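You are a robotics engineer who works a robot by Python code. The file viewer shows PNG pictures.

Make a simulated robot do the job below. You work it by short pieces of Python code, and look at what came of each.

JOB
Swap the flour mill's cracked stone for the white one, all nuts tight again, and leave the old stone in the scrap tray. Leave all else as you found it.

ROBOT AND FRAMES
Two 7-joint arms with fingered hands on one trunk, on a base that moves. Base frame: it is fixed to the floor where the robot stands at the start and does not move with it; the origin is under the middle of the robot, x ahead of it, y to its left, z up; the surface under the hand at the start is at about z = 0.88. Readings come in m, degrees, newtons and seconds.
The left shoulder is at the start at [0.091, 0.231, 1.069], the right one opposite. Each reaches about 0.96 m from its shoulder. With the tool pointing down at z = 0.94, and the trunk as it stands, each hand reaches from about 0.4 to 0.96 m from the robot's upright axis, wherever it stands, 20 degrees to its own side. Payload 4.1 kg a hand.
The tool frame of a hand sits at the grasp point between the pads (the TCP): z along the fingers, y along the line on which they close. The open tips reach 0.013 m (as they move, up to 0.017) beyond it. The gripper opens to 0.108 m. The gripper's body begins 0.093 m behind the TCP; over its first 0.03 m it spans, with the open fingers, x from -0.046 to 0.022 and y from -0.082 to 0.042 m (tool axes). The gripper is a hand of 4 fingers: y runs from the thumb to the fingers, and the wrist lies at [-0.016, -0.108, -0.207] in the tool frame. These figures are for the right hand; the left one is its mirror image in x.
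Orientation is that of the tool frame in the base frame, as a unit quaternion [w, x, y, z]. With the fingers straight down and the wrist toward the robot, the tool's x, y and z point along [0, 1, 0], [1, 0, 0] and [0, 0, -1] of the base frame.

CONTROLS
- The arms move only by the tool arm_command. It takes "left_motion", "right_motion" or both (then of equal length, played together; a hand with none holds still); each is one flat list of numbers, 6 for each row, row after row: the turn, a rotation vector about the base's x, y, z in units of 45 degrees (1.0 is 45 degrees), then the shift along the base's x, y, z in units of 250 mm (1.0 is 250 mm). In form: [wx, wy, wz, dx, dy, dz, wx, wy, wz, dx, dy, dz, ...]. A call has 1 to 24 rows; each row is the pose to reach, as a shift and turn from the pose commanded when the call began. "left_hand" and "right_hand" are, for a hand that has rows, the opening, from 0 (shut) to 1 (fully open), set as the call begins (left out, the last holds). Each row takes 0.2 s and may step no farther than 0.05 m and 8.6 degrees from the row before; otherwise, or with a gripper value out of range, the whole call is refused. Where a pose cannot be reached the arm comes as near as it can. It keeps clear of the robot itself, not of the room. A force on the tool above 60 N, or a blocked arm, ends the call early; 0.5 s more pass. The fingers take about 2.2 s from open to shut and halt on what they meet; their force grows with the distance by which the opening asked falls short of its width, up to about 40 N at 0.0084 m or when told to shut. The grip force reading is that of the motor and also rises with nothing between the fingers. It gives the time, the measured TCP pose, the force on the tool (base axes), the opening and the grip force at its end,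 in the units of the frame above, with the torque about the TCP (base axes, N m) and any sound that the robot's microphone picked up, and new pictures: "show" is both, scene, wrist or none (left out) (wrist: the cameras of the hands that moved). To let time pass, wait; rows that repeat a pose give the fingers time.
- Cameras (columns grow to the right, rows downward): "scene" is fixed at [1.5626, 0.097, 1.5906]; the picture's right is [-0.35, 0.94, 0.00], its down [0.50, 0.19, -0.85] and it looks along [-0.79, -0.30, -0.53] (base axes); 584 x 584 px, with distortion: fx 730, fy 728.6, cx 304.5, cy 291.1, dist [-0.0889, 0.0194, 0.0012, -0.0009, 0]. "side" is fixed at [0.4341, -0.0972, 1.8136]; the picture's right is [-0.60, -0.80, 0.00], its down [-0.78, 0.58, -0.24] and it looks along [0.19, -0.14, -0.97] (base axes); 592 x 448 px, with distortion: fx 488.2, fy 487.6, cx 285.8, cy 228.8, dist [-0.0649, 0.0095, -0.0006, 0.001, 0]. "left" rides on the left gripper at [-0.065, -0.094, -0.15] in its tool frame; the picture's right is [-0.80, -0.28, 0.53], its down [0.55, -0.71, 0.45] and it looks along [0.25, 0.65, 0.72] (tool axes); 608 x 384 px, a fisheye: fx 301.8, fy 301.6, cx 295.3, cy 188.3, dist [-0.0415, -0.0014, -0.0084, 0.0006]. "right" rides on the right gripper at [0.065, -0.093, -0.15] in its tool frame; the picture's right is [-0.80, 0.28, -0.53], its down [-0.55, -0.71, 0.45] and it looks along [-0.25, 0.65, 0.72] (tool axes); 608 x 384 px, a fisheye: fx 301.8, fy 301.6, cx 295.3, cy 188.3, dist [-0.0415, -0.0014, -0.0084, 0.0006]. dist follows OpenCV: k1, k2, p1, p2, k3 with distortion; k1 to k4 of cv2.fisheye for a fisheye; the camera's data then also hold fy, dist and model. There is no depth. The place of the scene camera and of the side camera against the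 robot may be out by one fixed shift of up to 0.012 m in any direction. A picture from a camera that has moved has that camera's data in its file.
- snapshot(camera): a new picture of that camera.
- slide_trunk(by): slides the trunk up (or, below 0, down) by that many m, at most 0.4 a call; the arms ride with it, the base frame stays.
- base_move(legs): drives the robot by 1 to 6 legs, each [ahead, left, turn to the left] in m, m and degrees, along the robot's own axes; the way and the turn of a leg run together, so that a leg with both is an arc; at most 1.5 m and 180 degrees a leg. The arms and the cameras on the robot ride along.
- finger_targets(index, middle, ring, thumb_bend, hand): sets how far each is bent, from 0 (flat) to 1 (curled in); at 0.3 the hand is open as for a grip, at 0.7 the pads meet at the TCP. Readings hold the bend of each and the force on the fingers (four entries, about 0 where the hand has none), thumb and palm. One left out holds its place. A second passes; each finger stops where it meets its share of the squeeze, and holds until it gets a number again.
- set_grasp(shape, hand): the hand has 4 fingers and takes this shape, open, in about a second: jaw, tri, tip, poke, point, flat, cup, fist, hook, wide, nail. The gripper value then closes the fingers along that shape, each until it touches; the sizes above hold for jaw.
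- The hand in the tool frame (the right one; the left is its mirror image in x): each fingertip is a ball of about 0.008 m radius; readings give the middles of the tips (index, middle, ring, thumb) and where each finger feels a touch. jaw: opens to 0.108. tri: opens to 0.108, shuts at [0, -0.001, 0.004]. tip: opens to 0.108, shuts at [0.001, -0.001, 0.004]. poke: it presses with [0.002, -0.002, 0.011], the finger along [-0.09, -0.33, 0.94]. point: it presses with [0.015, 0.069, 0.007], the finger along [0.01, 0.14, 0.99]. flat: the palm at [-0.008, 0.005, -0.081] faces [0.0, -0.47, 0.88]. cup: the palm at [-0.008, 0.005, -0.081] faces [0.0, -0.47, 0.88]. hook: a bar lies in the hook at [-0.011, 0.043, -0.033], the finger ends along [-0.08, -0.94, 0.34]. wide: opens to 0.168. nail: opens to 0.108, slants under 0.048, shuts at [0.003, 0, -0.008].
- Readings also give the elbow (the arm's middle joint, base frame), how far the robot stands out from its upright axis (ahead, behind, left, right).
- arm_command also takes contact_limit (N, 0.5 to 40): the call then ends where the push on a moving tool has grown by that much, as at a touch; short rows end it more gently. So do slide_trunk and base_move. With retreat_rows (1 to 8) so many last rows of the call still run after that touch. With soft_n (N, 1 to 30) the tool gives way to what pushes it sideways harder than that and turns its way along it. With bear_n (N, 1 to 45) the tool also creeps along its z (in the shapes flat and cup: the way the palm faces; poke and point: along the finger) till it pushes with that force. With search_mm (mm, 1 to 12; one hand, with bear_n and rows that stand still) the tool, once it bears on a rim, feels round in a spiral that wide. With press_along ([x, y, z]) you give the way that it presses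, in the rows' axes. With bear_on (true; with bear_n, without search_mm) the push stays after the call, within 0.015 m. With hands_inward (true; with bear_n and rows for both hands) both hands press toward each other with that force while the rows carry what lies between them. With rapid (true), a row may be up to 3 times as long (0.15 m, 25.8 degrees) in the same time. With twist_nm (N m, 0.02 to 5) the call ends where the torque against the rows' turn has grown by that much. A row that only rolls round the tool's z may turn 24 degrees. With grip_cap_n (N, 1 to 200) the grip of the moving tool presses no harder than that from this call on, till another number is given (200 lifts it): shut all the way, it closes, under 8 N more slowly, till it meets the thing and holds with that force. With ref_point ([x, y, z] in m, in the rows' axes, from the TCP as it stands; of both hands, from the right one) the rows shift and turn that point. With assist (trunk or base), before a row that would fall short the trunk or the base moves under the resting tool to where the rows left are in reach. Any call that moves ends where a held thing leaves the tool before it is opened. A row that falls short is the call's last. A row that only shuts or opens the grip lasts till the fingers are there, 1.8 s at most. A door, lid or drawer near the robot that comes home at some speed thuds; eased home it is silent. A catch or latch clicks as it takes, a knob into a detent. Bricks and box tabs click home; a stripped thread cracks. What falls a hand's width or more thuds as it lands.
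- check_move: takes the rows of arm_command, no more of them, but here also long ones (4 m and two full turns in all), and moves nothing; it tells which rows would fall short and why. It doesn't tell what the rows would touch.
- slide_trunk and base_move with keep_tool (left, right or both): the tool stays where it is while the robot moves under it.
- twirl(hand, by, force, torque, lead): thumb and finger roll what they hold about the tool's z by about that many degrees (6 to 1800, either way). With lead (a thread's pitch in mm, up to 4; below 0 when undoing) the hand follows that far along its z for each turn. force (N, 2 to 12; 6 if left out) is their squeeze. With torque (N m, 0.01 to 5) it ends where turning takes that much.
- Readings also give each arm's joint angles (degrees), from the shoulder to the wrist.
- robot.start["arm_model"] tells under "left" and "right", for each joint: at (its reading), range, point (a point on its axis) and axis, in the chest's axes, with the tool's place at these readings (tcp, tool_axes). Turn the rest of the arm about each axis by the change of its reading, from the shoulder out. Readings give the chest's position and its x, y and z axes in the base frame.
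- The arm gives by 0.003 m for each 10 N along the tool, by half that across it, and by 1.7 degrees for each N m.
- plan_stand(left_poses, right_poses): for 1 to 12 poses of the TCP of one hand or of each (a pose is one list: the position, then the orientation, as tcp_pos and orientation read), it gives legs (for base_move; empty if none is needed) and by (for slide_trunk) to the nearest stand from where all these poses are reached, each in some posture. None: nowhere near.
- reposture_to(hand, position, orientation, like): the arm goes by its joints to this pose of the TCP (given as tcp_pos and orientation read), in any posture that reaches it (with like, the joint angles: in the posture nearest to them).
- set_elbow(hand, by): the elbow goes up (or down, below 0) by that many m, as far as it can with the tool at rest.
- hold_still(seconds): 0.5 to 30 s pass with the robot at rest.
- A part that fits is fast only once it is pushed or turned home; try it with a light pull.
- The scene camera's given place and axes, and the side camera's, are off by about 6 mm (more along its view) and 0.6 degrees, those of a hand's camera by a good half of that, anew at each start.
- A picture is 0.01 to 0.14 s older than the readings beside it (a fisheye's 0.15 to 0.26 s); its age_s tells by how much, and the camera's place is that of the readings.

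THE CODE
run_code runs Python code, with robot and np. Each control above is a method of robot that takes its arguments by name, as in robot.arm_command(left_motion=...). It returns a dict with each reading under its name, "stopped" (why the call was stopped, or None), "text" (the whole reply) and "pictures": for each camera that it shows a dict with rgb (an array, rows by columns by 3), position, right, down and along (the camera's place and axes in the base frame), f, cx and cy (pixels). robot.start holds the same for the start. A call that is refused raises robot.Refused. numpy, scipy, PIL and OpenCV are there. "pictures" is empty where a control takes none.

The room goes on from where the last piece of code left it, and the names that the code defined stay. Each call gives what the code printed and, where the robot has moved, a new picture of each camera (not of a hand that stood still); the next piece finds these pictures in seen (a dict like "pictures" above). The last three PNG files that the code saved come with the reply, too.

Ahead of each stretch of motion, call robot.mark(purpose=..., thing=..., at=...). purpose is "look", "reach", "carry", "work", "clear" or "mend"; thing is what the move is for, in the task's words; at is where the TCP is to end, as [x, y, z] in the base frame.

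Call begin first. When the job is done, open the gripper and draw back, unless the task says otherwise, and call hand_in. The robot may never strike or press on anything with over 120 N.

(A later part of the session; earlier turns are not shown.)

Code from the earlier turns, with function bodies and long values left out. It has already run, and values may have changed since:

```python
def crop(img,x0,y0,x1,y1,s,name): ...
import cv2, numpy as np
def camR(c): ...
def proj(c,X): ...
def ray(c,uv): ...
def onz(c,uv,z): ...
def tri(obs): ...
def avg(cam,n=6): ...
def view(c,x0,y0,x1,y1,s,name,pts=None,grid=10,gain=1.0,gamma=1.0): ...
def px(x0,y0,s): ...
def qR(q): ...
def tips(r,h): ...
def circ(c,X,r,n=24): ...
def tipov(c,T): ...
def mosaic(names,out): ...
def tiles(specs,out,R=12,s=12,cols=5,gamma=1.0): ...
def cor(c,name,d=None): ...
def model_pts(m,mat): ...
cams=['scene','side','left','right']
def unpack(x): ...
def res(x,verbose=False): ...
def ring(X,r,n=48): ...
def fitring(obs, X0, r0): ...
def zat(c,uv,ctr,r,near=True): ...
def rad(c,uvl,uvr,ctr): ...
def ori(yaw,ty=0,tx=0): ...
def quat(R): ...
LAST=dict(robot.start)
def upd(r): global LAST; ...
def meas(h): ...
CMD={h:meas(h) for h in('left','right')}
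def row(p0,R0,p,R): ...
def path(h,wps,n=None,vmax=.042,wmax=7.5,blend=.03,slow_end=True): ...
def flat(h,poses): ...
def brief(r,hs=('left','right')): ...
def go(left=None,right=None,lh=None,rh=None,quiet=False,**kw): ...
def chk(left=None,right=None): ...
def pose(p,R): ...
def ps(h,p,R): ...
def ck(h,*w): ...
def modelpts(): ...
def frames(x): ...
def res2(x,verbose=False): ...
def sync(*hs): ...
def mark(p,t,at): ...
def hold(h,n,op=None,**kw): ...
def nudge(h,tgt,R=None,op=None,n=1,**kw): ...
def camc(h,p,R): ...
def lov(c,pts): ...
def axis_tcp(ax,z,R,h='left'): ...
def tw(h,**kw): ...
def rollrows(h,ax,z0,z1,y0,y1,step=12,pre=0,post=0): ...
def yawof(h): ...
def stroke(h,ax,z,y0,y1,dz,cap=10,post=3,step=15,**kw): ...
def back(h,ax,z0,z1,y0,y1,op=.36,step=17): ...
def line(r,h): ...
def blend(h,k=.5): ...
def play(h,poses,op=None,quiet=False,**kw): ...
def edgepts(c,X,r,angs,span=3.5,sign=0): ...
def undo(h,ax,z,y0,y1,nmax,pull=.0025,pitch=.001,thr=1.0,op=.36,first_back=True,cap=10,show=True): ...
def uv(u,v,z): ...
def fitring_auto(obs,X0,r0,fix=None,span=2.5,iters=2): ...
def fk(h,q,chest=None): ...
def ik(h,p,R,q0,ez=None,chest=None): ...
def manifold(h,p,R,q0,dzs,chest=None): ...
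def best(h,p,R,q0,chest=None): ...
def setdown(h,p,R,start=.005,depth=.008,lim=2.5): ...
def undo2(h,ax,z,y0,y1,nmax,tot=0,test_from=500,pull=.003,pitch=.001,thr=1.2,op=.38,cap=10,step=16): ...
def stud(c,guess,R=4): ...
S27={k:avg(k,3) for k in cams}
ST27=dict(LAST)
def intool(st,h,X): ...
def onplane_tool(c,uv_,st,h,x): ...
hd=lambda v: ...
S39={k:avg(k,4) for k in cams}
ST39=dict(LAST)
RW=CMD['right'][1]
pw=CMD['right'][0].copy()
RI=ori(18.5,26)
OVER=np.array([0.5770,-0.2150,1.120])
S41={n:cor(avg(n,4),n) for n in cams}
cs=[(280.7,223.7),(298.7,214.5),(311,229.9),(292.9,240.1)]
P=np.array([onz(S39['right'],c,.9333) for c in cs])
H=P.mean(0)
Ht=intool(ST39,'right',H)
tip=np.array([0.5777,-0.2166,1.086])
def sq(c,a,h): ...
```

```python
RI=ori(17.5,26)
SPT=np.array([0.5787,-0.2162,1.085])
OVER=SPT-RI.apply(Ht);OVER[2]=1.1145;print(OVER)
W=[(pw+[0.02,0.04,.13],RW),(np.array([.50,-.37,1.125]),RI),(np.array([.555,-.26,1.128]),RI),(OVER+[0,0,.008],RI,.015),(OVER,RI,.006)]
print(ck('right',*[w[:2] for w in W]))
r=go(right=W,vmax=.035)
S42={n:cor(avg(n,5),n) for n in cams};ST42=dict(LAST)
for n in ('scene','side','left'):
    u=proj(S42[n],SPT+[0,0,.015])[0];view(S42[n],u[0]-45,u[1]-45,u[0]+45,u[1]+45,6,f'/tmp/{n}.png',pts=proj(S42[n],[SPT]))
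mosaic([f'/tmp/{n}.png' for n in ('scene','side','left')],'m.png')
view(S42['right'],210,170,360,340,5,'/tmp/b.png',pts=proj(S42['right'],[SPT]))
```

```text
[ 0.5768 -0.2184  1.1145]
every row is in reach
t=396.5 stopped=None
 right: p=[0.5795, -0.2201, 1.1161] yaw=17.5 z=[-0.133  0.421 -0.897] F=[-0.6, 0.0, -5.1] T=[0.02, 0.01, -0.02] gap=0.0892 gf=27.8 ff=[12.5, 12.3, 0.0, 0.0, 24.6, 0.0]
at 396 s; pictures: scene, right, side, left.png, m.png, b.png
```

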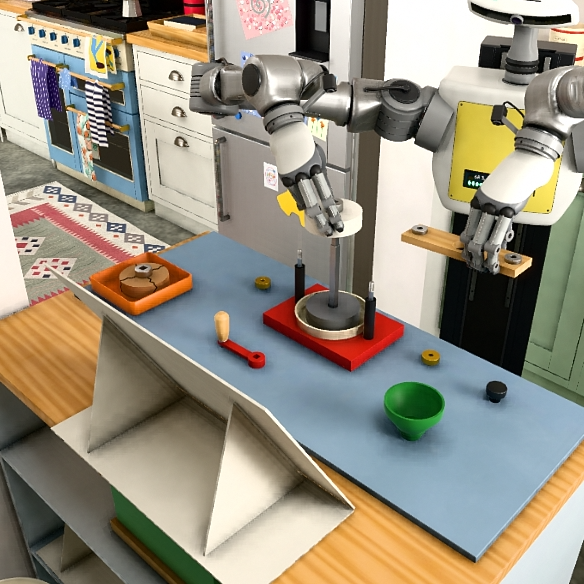

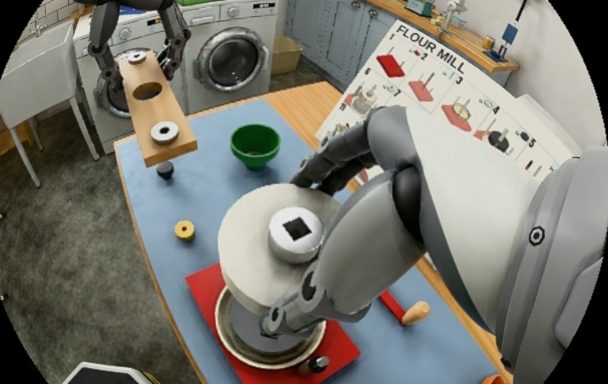

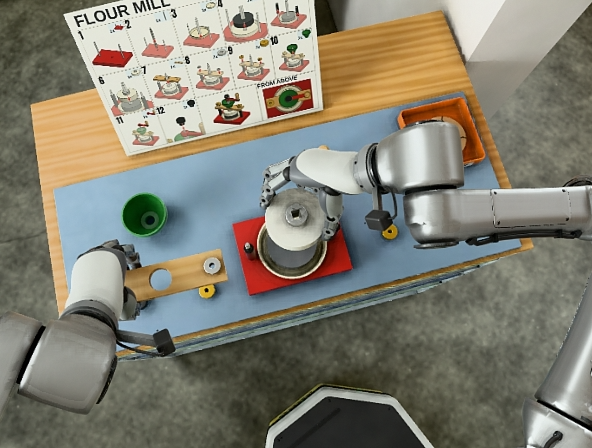

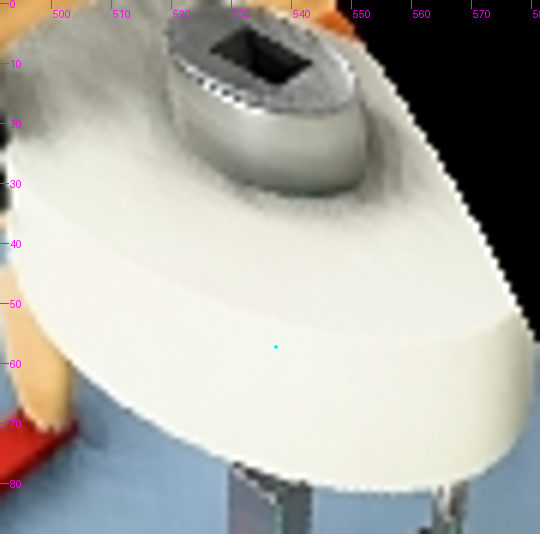

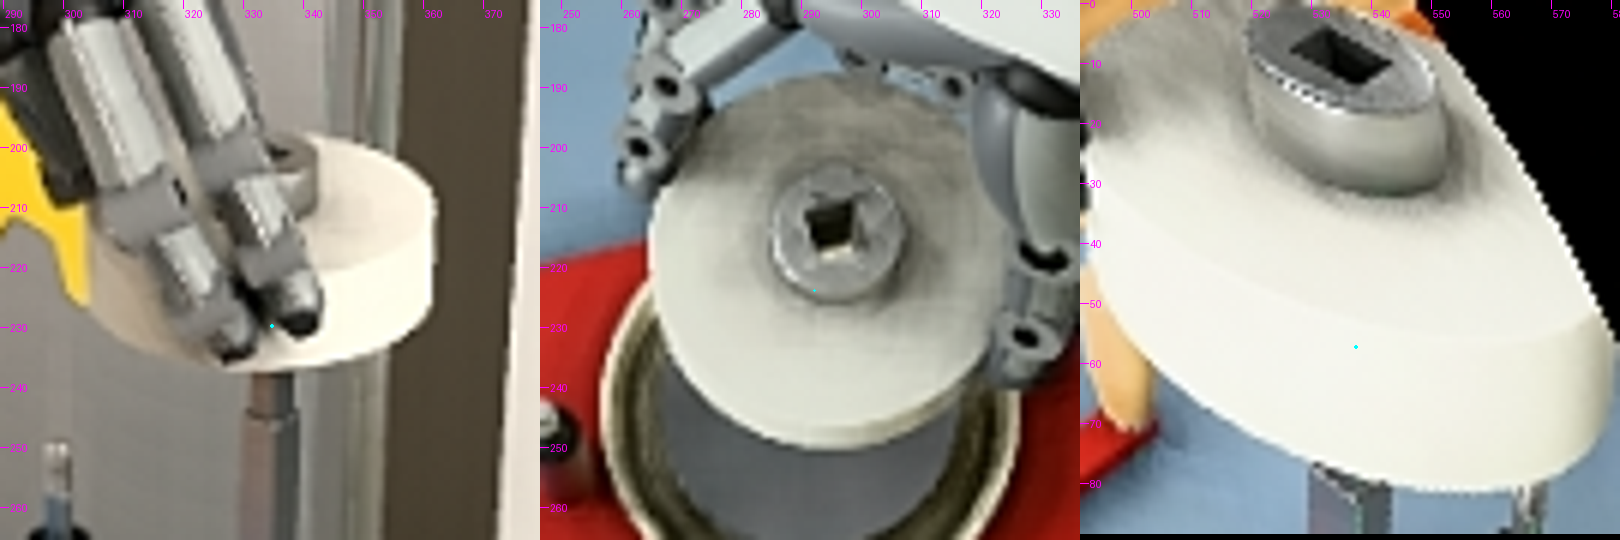

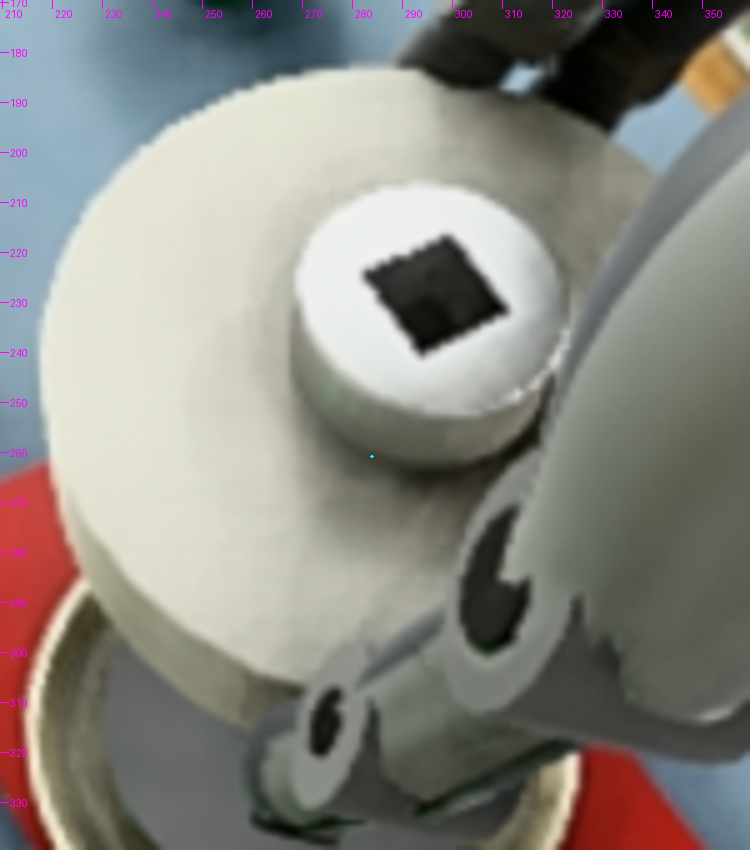

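```python
hs=(295.1,213.9);hl=(535.0,8.9);hr=(296.6,228.0)
print(tri([(S42['side'],hs),(S42['left'],hl),(S42['right'],hr)]))
print(tri([(S42['side'],hs),(S42['left'],hl)]))
p,R=meas('right');print(p+R.apply(Ht))
print('top ring',fitring_auto([(S42['side'],np.arange(60,200,6)),(S42['scene'],np.arange(100,170,5))],[.580,-.218,1.1205],.046,fix={3:.046}))
print('bottom ring',fitring_auto([(S42['left'],np.arange(50,160,5)),(S42['scene'],np.r_[np.arange(-50,-10,5),np.arange(20,100,5)])],[.580,-.218,1.0945],.046,fix={3:.046}))
print('hub',fitring_auto([(S42['side'],np.arange(0,360,12))],[.580,-.218,1.1355],.0155,fix={2:1.1355}))
X=np.array([.5802,-.2180,1.1355])
for n in ('scene','side','left'):
    u=proj(S42[n],SPT+[0,0,.02])[0];view(S42[n],u[0]-45,u[1]-45,u[0]+45,u[1]+45,6,f'/tmp/{n}.png',pts=proj(S42[n],np.vstack([ring(X,.0155,24),ring(X-[0,0,.015],.046),ring(X-[0,0,.041],.046),sq(X,.0125,-21)])))
mosaic([f'/tmp/{n}.png' for n in ('scene','side','left')],'m.png')
```

```text
(array([ 0.5781, -0.2205,  1.1346]), [array([-0. ,  0.2]), array([0.4, 0.3]), array([ 1.1, -0.6])])
(array([ 0.5784, -0.2208,  1.1347]), [array([-0., -0.]), array([0.1, 0.1])])
[ 0.5814 -0.2179  1.1372]
top ring (array([ 0.5787, -0.2204,  1.1199,  0.046 ]), np.float64(0.19), 38)
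bottom ring (array([ 0.5786, -0.2217,  1.0949,  0.046 ]), np.float64(0.22), 46)
hub (array([ 0.5769, -0.2211,  1.1355,  0.0158]), np.float64(0.3), 30)
at 396 s; pictures: side.png, left.png, m.png
```

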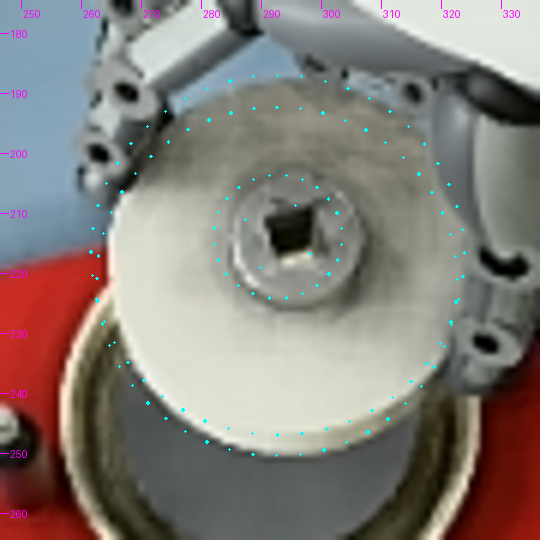

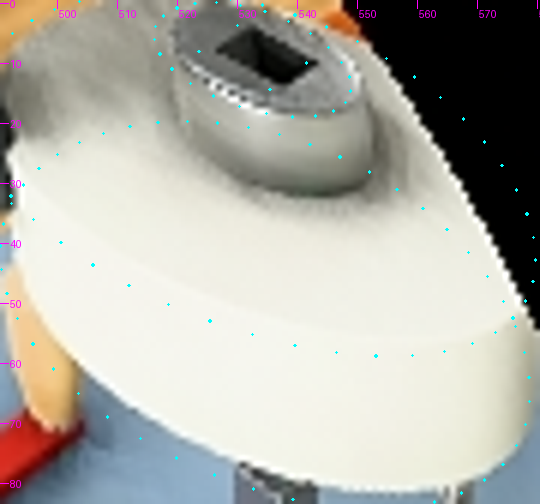

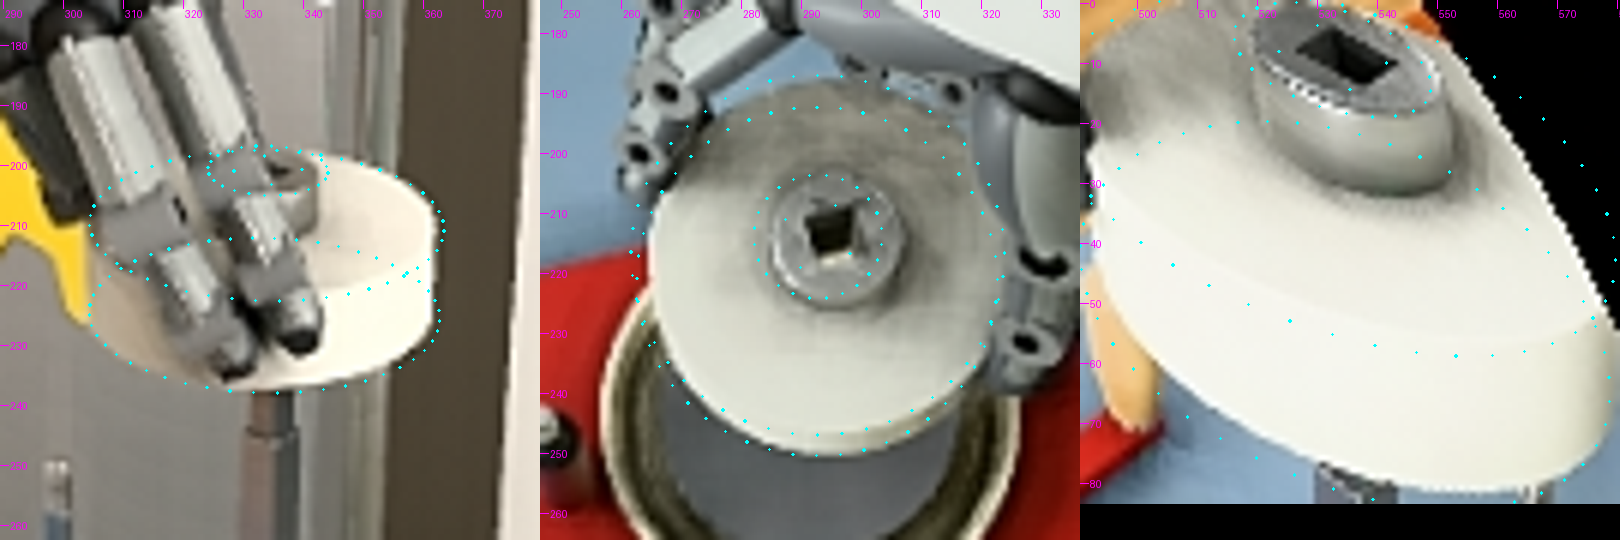

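```python
p0=CMD['right'][0]+[.0004,.0046,0]
rows=[(p0+[0,0,-.002],RI),(p0+[0,0,-.004],RI)]+[(p0+[0,0,-z],RI) for z in np.arange(.008,.0561,.004)]
r=play('right',rows,contact_limit=3)
print([l for l in r['text'].split('\n') if 'row' in l])
def look(names=cams,n=5):
    return {k:cor(avg(k,n),k) for k in names}
S43=look();ST43=dict(LAST)
def trio(S,X,R=45,s=6,pts=None,names=('scene','side','left'),out='m.png',gamma=1.0):
    for n in names:
        u=proj(S[n],X)[0];view(S[n],u[0]-R,u[1]-R,u[0]+R,u[1]+R,s,f'/tmp/{n}.jpg',pts=None if pts is None else proj(S[n],pts),gamma=gamma)
    mosaic([f'/tmp/{n}.jpg' for n in names],out)
trio(S43,meas('right')[0])
view(S43['right'],210,170,360,340,5,'b.png')
```

```text
t=400.0 stopped=None
 right: p=[0.5798, -0.2145, 1.0596] yaw=17.5 z=[-0.133  0.421 -0.897] F=[-0.2, 0.3, -3.8] T=[0.02, -0.03, -0.01] gap=0.0892 gf=27.9 ff=[12.4, 12.5, 0.1, 0.0, 24.5, 0.1]
[]
at 400 s; pictures: scene, right, side, m.png, b.png
```

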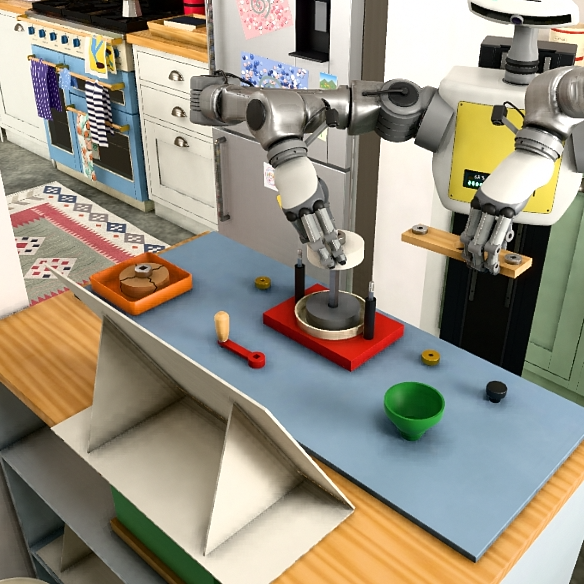

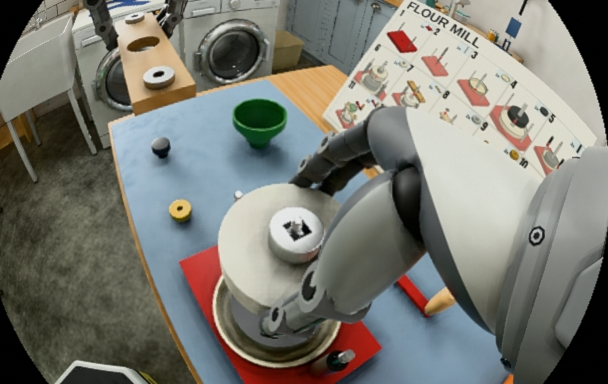

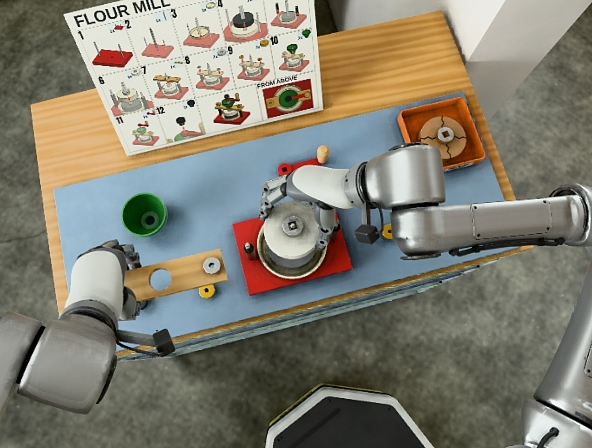

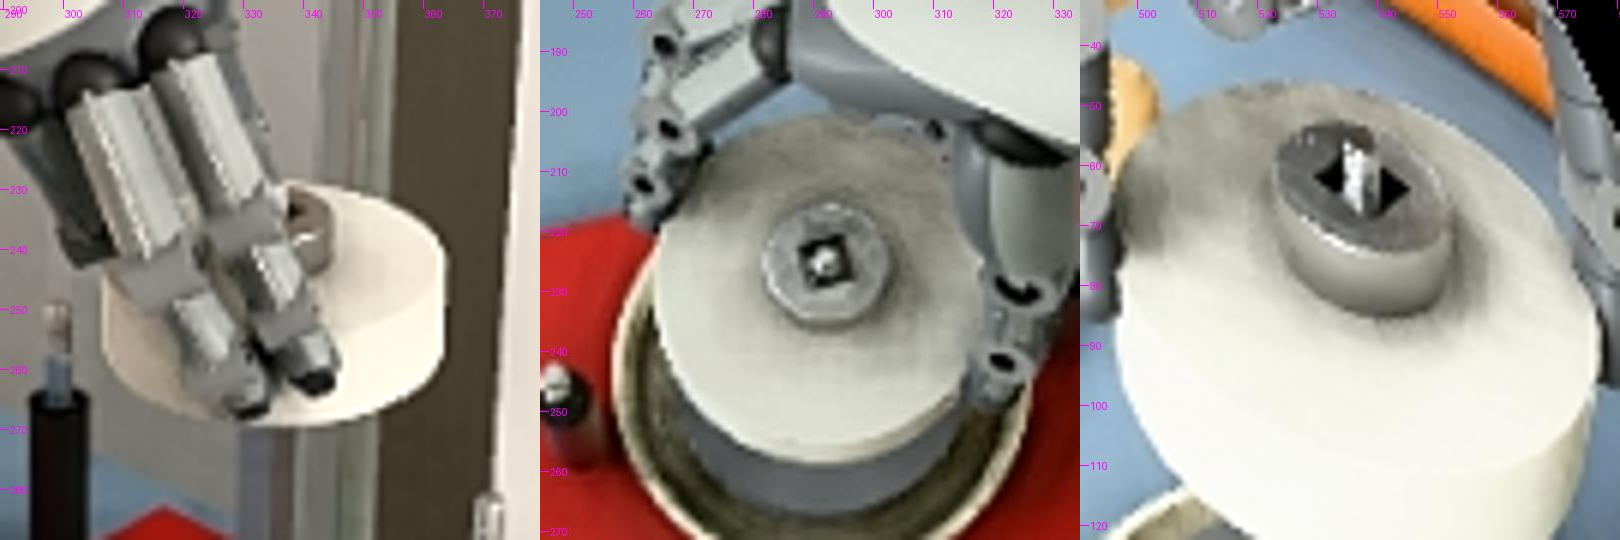

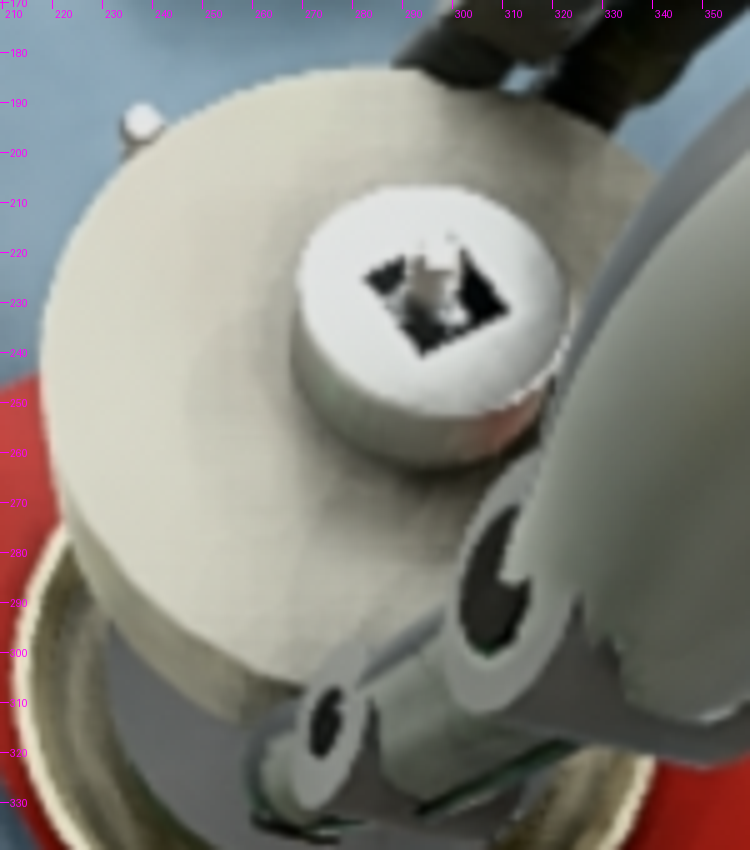

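```python
p0=CMD['right'][0].copy()
zs=np.r_[np.arange(.005,.0851,.005),np.arange(.0875,.099,.0025)]
rows=[(p0+[.0008*min(z/.08,1),.0003*min(z/.08,1),-z],RI) for z in zs]
r=play('right',rows,contact_limit=4.5)
print([l for l in r['text'].split('\n') if 'row' in l])
S44=look();ST44=dict(LAST)
trio(S44,meas('right')[0],R=55,s=5)
view(S44['right'],210,170,360,340,5,'b.png')
```

```text
t=405.0 stopped=stopped in row 22 (right hand): the force on the tool changed by as much as was asked; the commanded pose now lies on the row's line, as far along as the tool got
 right: p=[0.58, -0.2154, 0.9658] yaw=17.5 z=[-0.134  0.42  -0.898] F=[-0.5, 0.6, -1.2] T=[-0.05, 0.07, 0.0] gap=0.089 gf=27.9 ff=[12.1, 12.5, 0.0, 0.0, 24.7, 0.0]
["stopped in row 22 (right hand): the force on the tool changed by as much as was asked; the commanded pose now lies on the row's line, as far along as the tool got"]
at 405 s; pictures: scene, right, side, m.png, b.png
```

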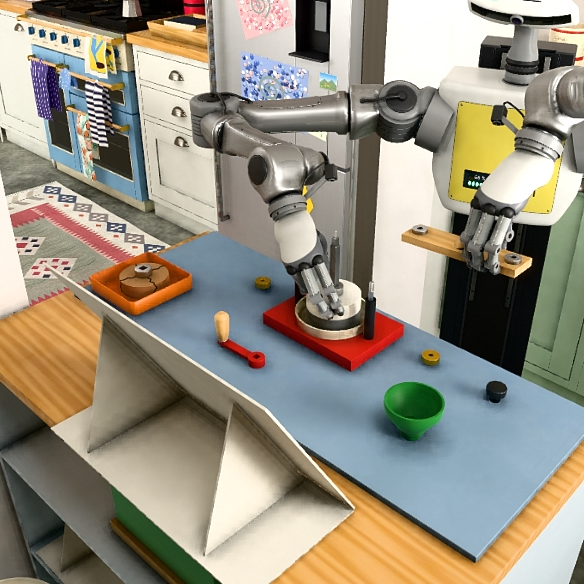

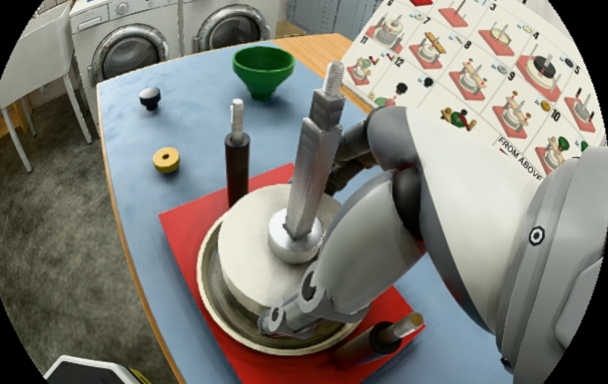

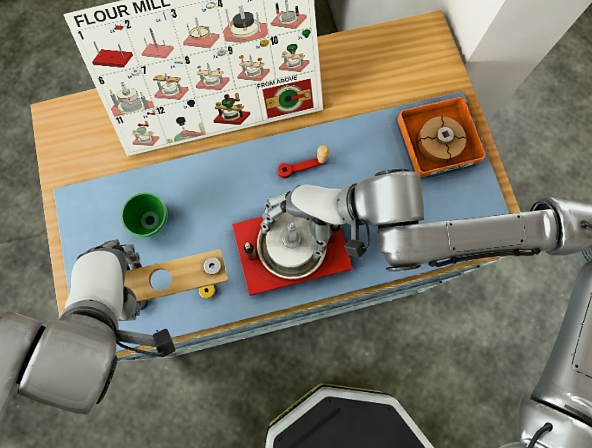

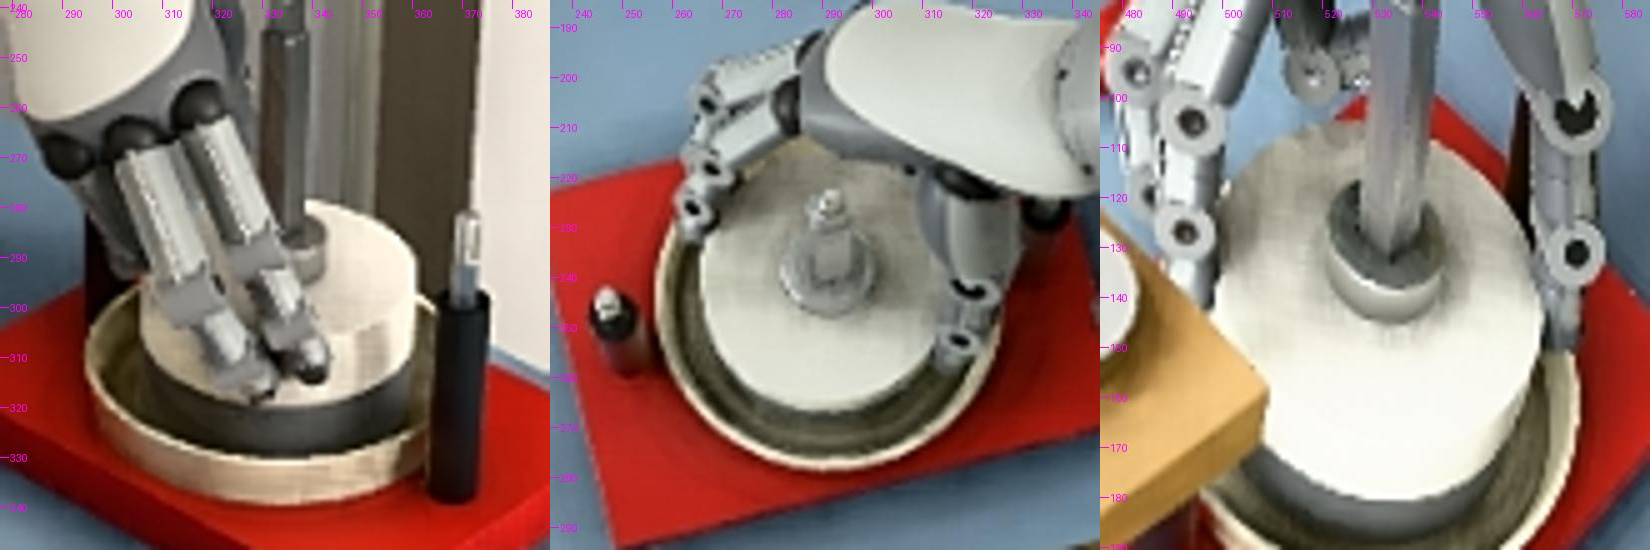

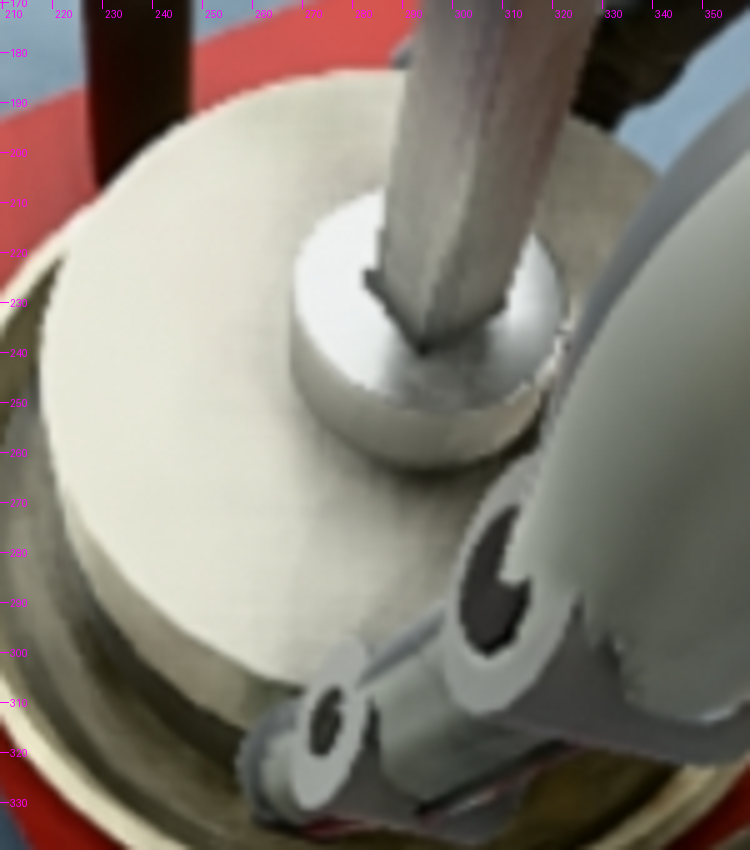

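```python
print(fitring_auto([(S41['side'],np.arange(0,360,12)),(S41['right'],np.arange(-60,120,10))],[.4872,-.3837,.9075],.015))
print(fitring_auto([(S41['side'],np.arange(0,360,12)),(S41['left'],np.arange(0,360,12))],[.6116,-.04,.9075],.015))
for X,nm,ns in (([.4872,-.3837,.9075],'a.png',('scene','side','right')),([.6116,-.04,.9075],'b.png',('scene','side','left'))):
    trio(S41,np.array(X),R=20,s=12,pts=np.vstack([ring(X,.015,16),X]),names=ns,out=nm)
p,R=CMD['right']
away=np.array([np.cos(np.radians(-75)),np.sin(np.radians(-75)),0])
NBm=np.array([.4872,-.3837,.9075])
W=[(p+[0,0,.075],R),(p+[0,0,.10]+away*.06,R),(np.array([.53,-.365,1.06]),ori(50,12)),(np.array([.4872,-.3837,.97]),ori(80)),(np.array([.4872,-.3837,.906]),ori(80)),(np.array([.4872,-.3837,1.04]),ori(100)),(np.array([.5495,-.2873,1.045]),ori(143)),(np.array([.5495,-.2873,1.02]),ori(70)),(np.array([.5495,-.2873,1.02]),ori(0))]
print(ck('right',*W));print(LAST['right_joint angles'])
```

```text
(array([ 0.4893, -0.383 ,  0.9091,  0.0146]), np.float64(0.18), 48)
(array([ 0.6111, -0.0387,  0.9059,  0.0147]), np.float64(0.16), 60)
every row is in reach
[50.9, 79.4, -47.0, 128.2, 78.6, -48.3, 54.8]
at 405 s; pictures: scene, side, a.png, b.png
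```

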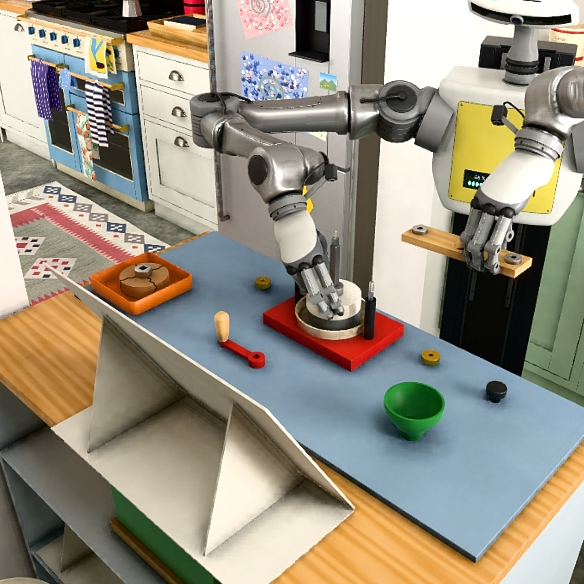

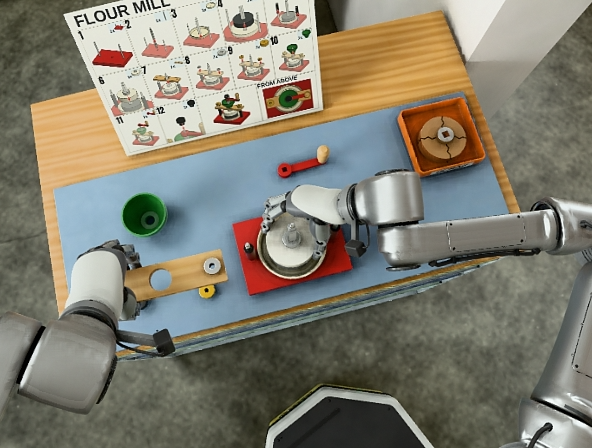

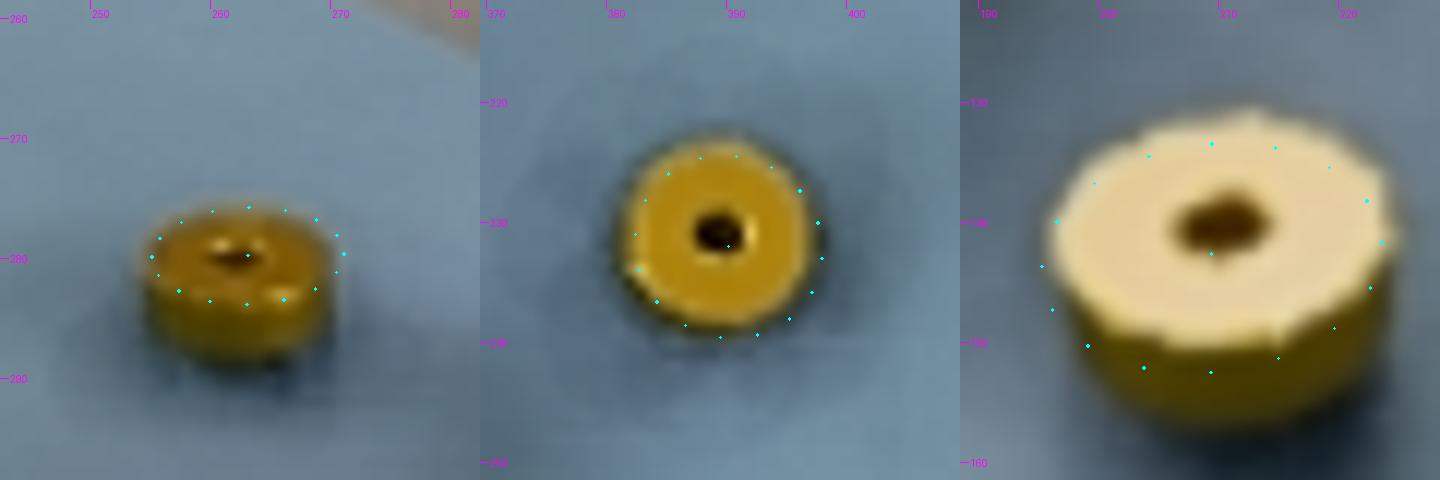

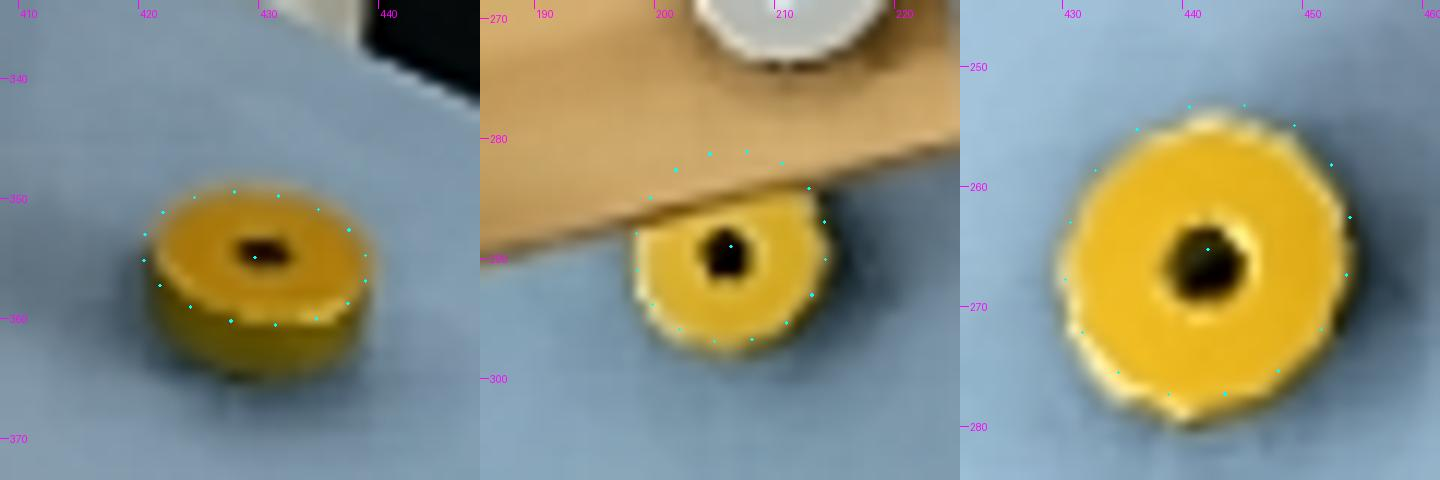

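```python
NBm=np.array([.4891,-.3834,.9075]);NAm=np.array([.6111,-.0387,.9075])
p,R=CMD['right']
mark('clear','white stone',p+[0,0,.10]+away*.06)
play('right',[(p,R)]*3+[(p+[0,0,z],R) for z in(.004,.012,.026,.045,.065,.083)]+[(p+[0,0,.095]+away*.012,R),(p+[0,0,.10]+away*.035,R)],op=1.0,grip_cap_n=10)
hov=axis_tcp(NBm,.955,ori(80),'right')
mark('reach','thumb nut B',hov)
r=go(right=[(p+[0,0,.10]+away*.075,R),(np.array([.545,-.365,1.05]),ori(45,14)),(hov+[0,0,.03],ori(75,2)),(hov,ori(80),.015)],vmax=.03)
r=upd(robot.set_grasp(shape='tip',hand='right'))
S45=look();ST45=dict(LAST)
print(LAST['right_joint angles'])
trio(S45,uv(0,0,.98),R=70,s=4,out='m.png')
```

```text
t=413.3 stopped=None
 right: p=[0.5904, -0.2482, 1.0642] yaw=17.5 z=[-0.133  0.421 -0.897] F=[0.2, 0.2, -0.7] T=[0.01, 0.01, 0.0] gap=0.1033 gf=0.1 ff=[0.0, 0.0, 0.1, 0.0, 0.1, 0.1]
t=416.4 stopped=None
 right: p=[0.4883, -0.3832, 0.9563] yaw=80.1 z=[ 0.002  0.002 -1.   ] F=[-0.3, 0.3, 0.3] T=[-0.01, 0.0, -0.02] gap=0.1033 gf=0.2 ff=[0.0, 0.0, 0.0, 0.0, 0.0, 0.0]
[36.3, 95.5, -29.1, 118.1, 126.9, -65.6, -50.3]
at 419 s; pictures: scene, right, side, m.png
```

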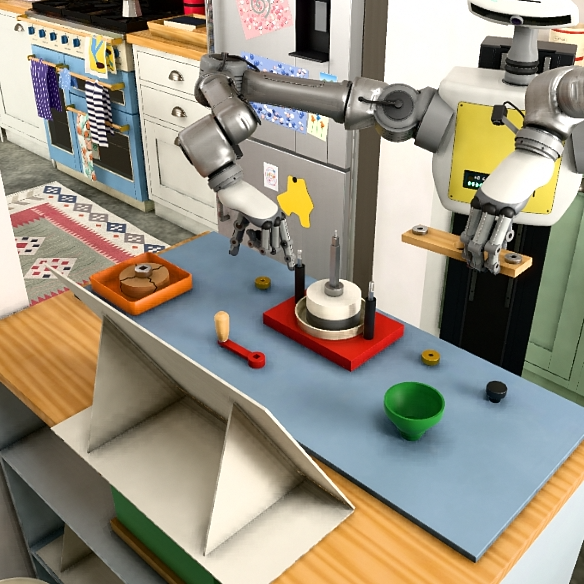

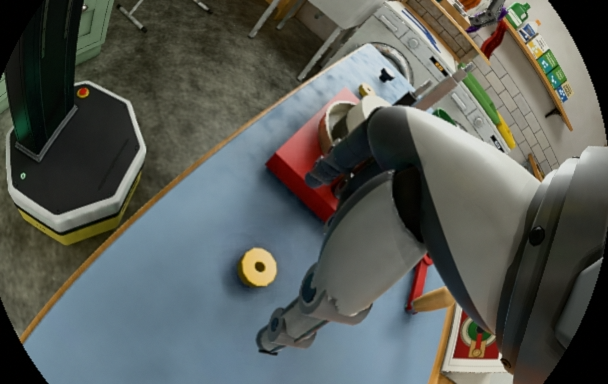

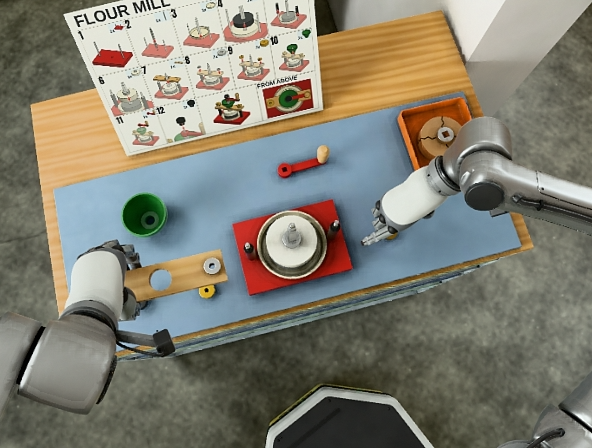

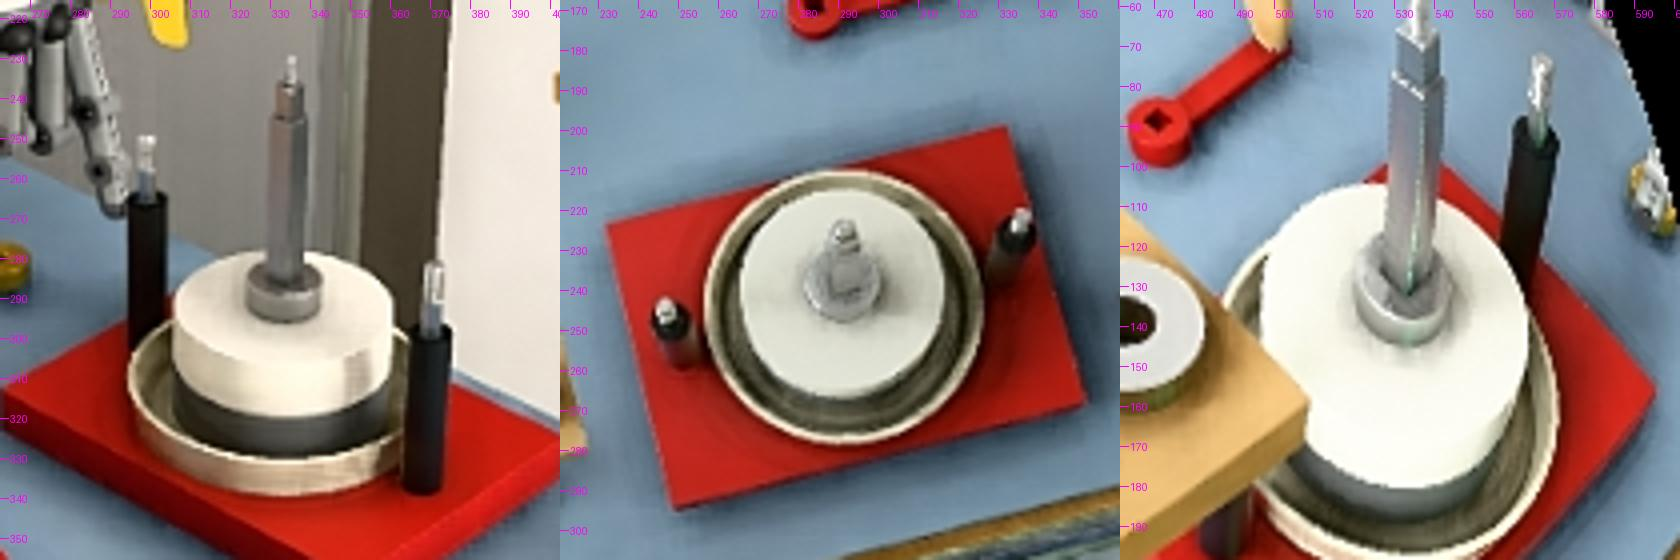

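```python
print(fitring_auto([(S45['right'],np.arange(0,360,8))],[.4891,-.3834,.9075],.0148,fix={2:.9075}))
print(fitring_auto([(S45['right'],np.arange(-30,130,8)),(S41['side'],np.arange(0,360,12))],[.4891,-.3834,.9075],.0148))
view(S45['right'],225,235,295,300,12,'a.png',pts=proj(S45['right'],np.vstack([ring(NBm,.0148),NBm])))
print(LAST['right_tcp_pos'],CMD['right'][0],LAST['right_fingertips'])
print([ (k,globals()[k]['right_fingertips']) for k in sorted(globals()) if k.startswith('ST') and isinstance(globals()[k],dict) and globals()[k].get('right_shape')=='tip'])
```

```text
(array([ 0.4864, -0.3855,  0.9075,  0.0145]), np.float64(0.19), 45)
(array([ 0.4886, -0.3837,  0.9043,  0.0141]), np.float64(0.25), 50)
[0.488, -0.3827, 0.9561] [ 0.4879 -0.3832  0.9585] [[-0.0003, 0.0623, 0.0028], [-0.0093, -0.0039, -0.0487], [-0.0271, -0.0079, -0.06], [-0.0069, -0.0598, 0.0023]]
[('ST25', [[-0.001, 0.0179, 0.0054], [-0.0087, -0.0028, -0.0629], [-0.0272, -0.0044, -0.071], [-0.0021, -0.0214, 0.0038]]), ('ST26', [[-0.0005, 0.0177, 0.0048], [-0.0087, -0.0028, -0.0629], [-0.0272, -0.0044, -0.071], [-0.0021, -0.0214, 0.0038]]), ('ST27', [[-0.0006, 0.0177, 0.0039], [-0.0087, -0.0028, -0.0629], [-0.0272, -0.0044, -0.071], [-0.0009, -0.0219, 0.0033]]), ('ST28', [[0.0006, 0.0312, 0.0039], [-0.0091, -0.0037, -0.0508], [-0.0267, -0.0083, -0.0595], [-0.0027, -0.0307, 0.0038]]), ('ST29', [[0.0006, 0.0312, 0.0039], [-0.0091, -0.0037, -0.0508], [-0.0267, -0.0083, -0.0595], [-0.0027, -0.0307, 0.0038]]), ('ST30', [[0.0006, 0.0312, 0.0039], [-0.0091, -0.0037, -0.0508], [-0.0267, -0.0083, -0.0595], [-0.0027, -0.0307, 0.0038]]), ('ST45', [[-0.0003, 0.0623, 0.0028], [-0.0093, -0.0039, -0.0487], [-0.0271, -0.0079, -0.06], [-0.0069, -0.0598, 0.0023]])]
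at 419 s; pictures: a.png
```

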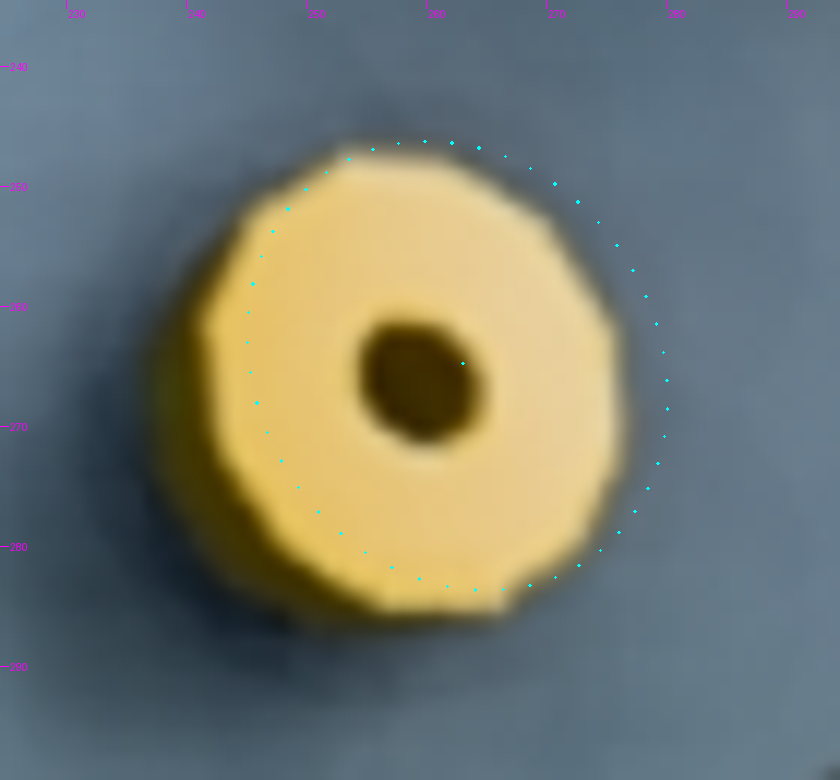

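```python
p,R=CMD['right']
tg=np.array([p[0]-.0008,p[1]-.0006,.9070])
mark('reach','thumb nut B',tg)
zs=[.95,.94,.93,.921,.914,.909,.907]
r=play('right',[(np.r_[tg[:2],z],R) for z in zs],op=.45)
S46=look(('right','scene'));ST46=dict(LAST)
for k in (25,26,27,28):print(k,globals()[f'ST{k}']['right_tcp_pos'])
names=[]
for k,S,ST in ((27,S27,ST27),(46,S46,ST46)):
    c=S['right'] if k==46 else cor(S['right'],'right') if False else S['right']
    view(c,255,195,345,305,7,f'/tmp/{k}.jpg');names.append(f'/tmp/{k}.jpg')
mosaic(names,'m.png')
```

```text
t=420.8 stopped=None
 right: p=[0.4867, -0.3831, 0.9064] yaw=80.0 z=[ 0.002  0.002 -1.   ] F=[0.1, 0.0, -0.8] T=[0.01, 0.0, -0.02] gap=0.0461 gf=0.0 ff=[0.1, 0.0, 0.0, 0.0, 0.0, 0.1]
25 [0.5478, -0.2886, 1.0272]
26 [0.55, -0.2889, 1.0527]
27 [0.4874, -0.3837, 0.9051]
28 [0.5089, -0.3889, 1.0997]
at 421 s; pictures: scene, right, side, m.png
```

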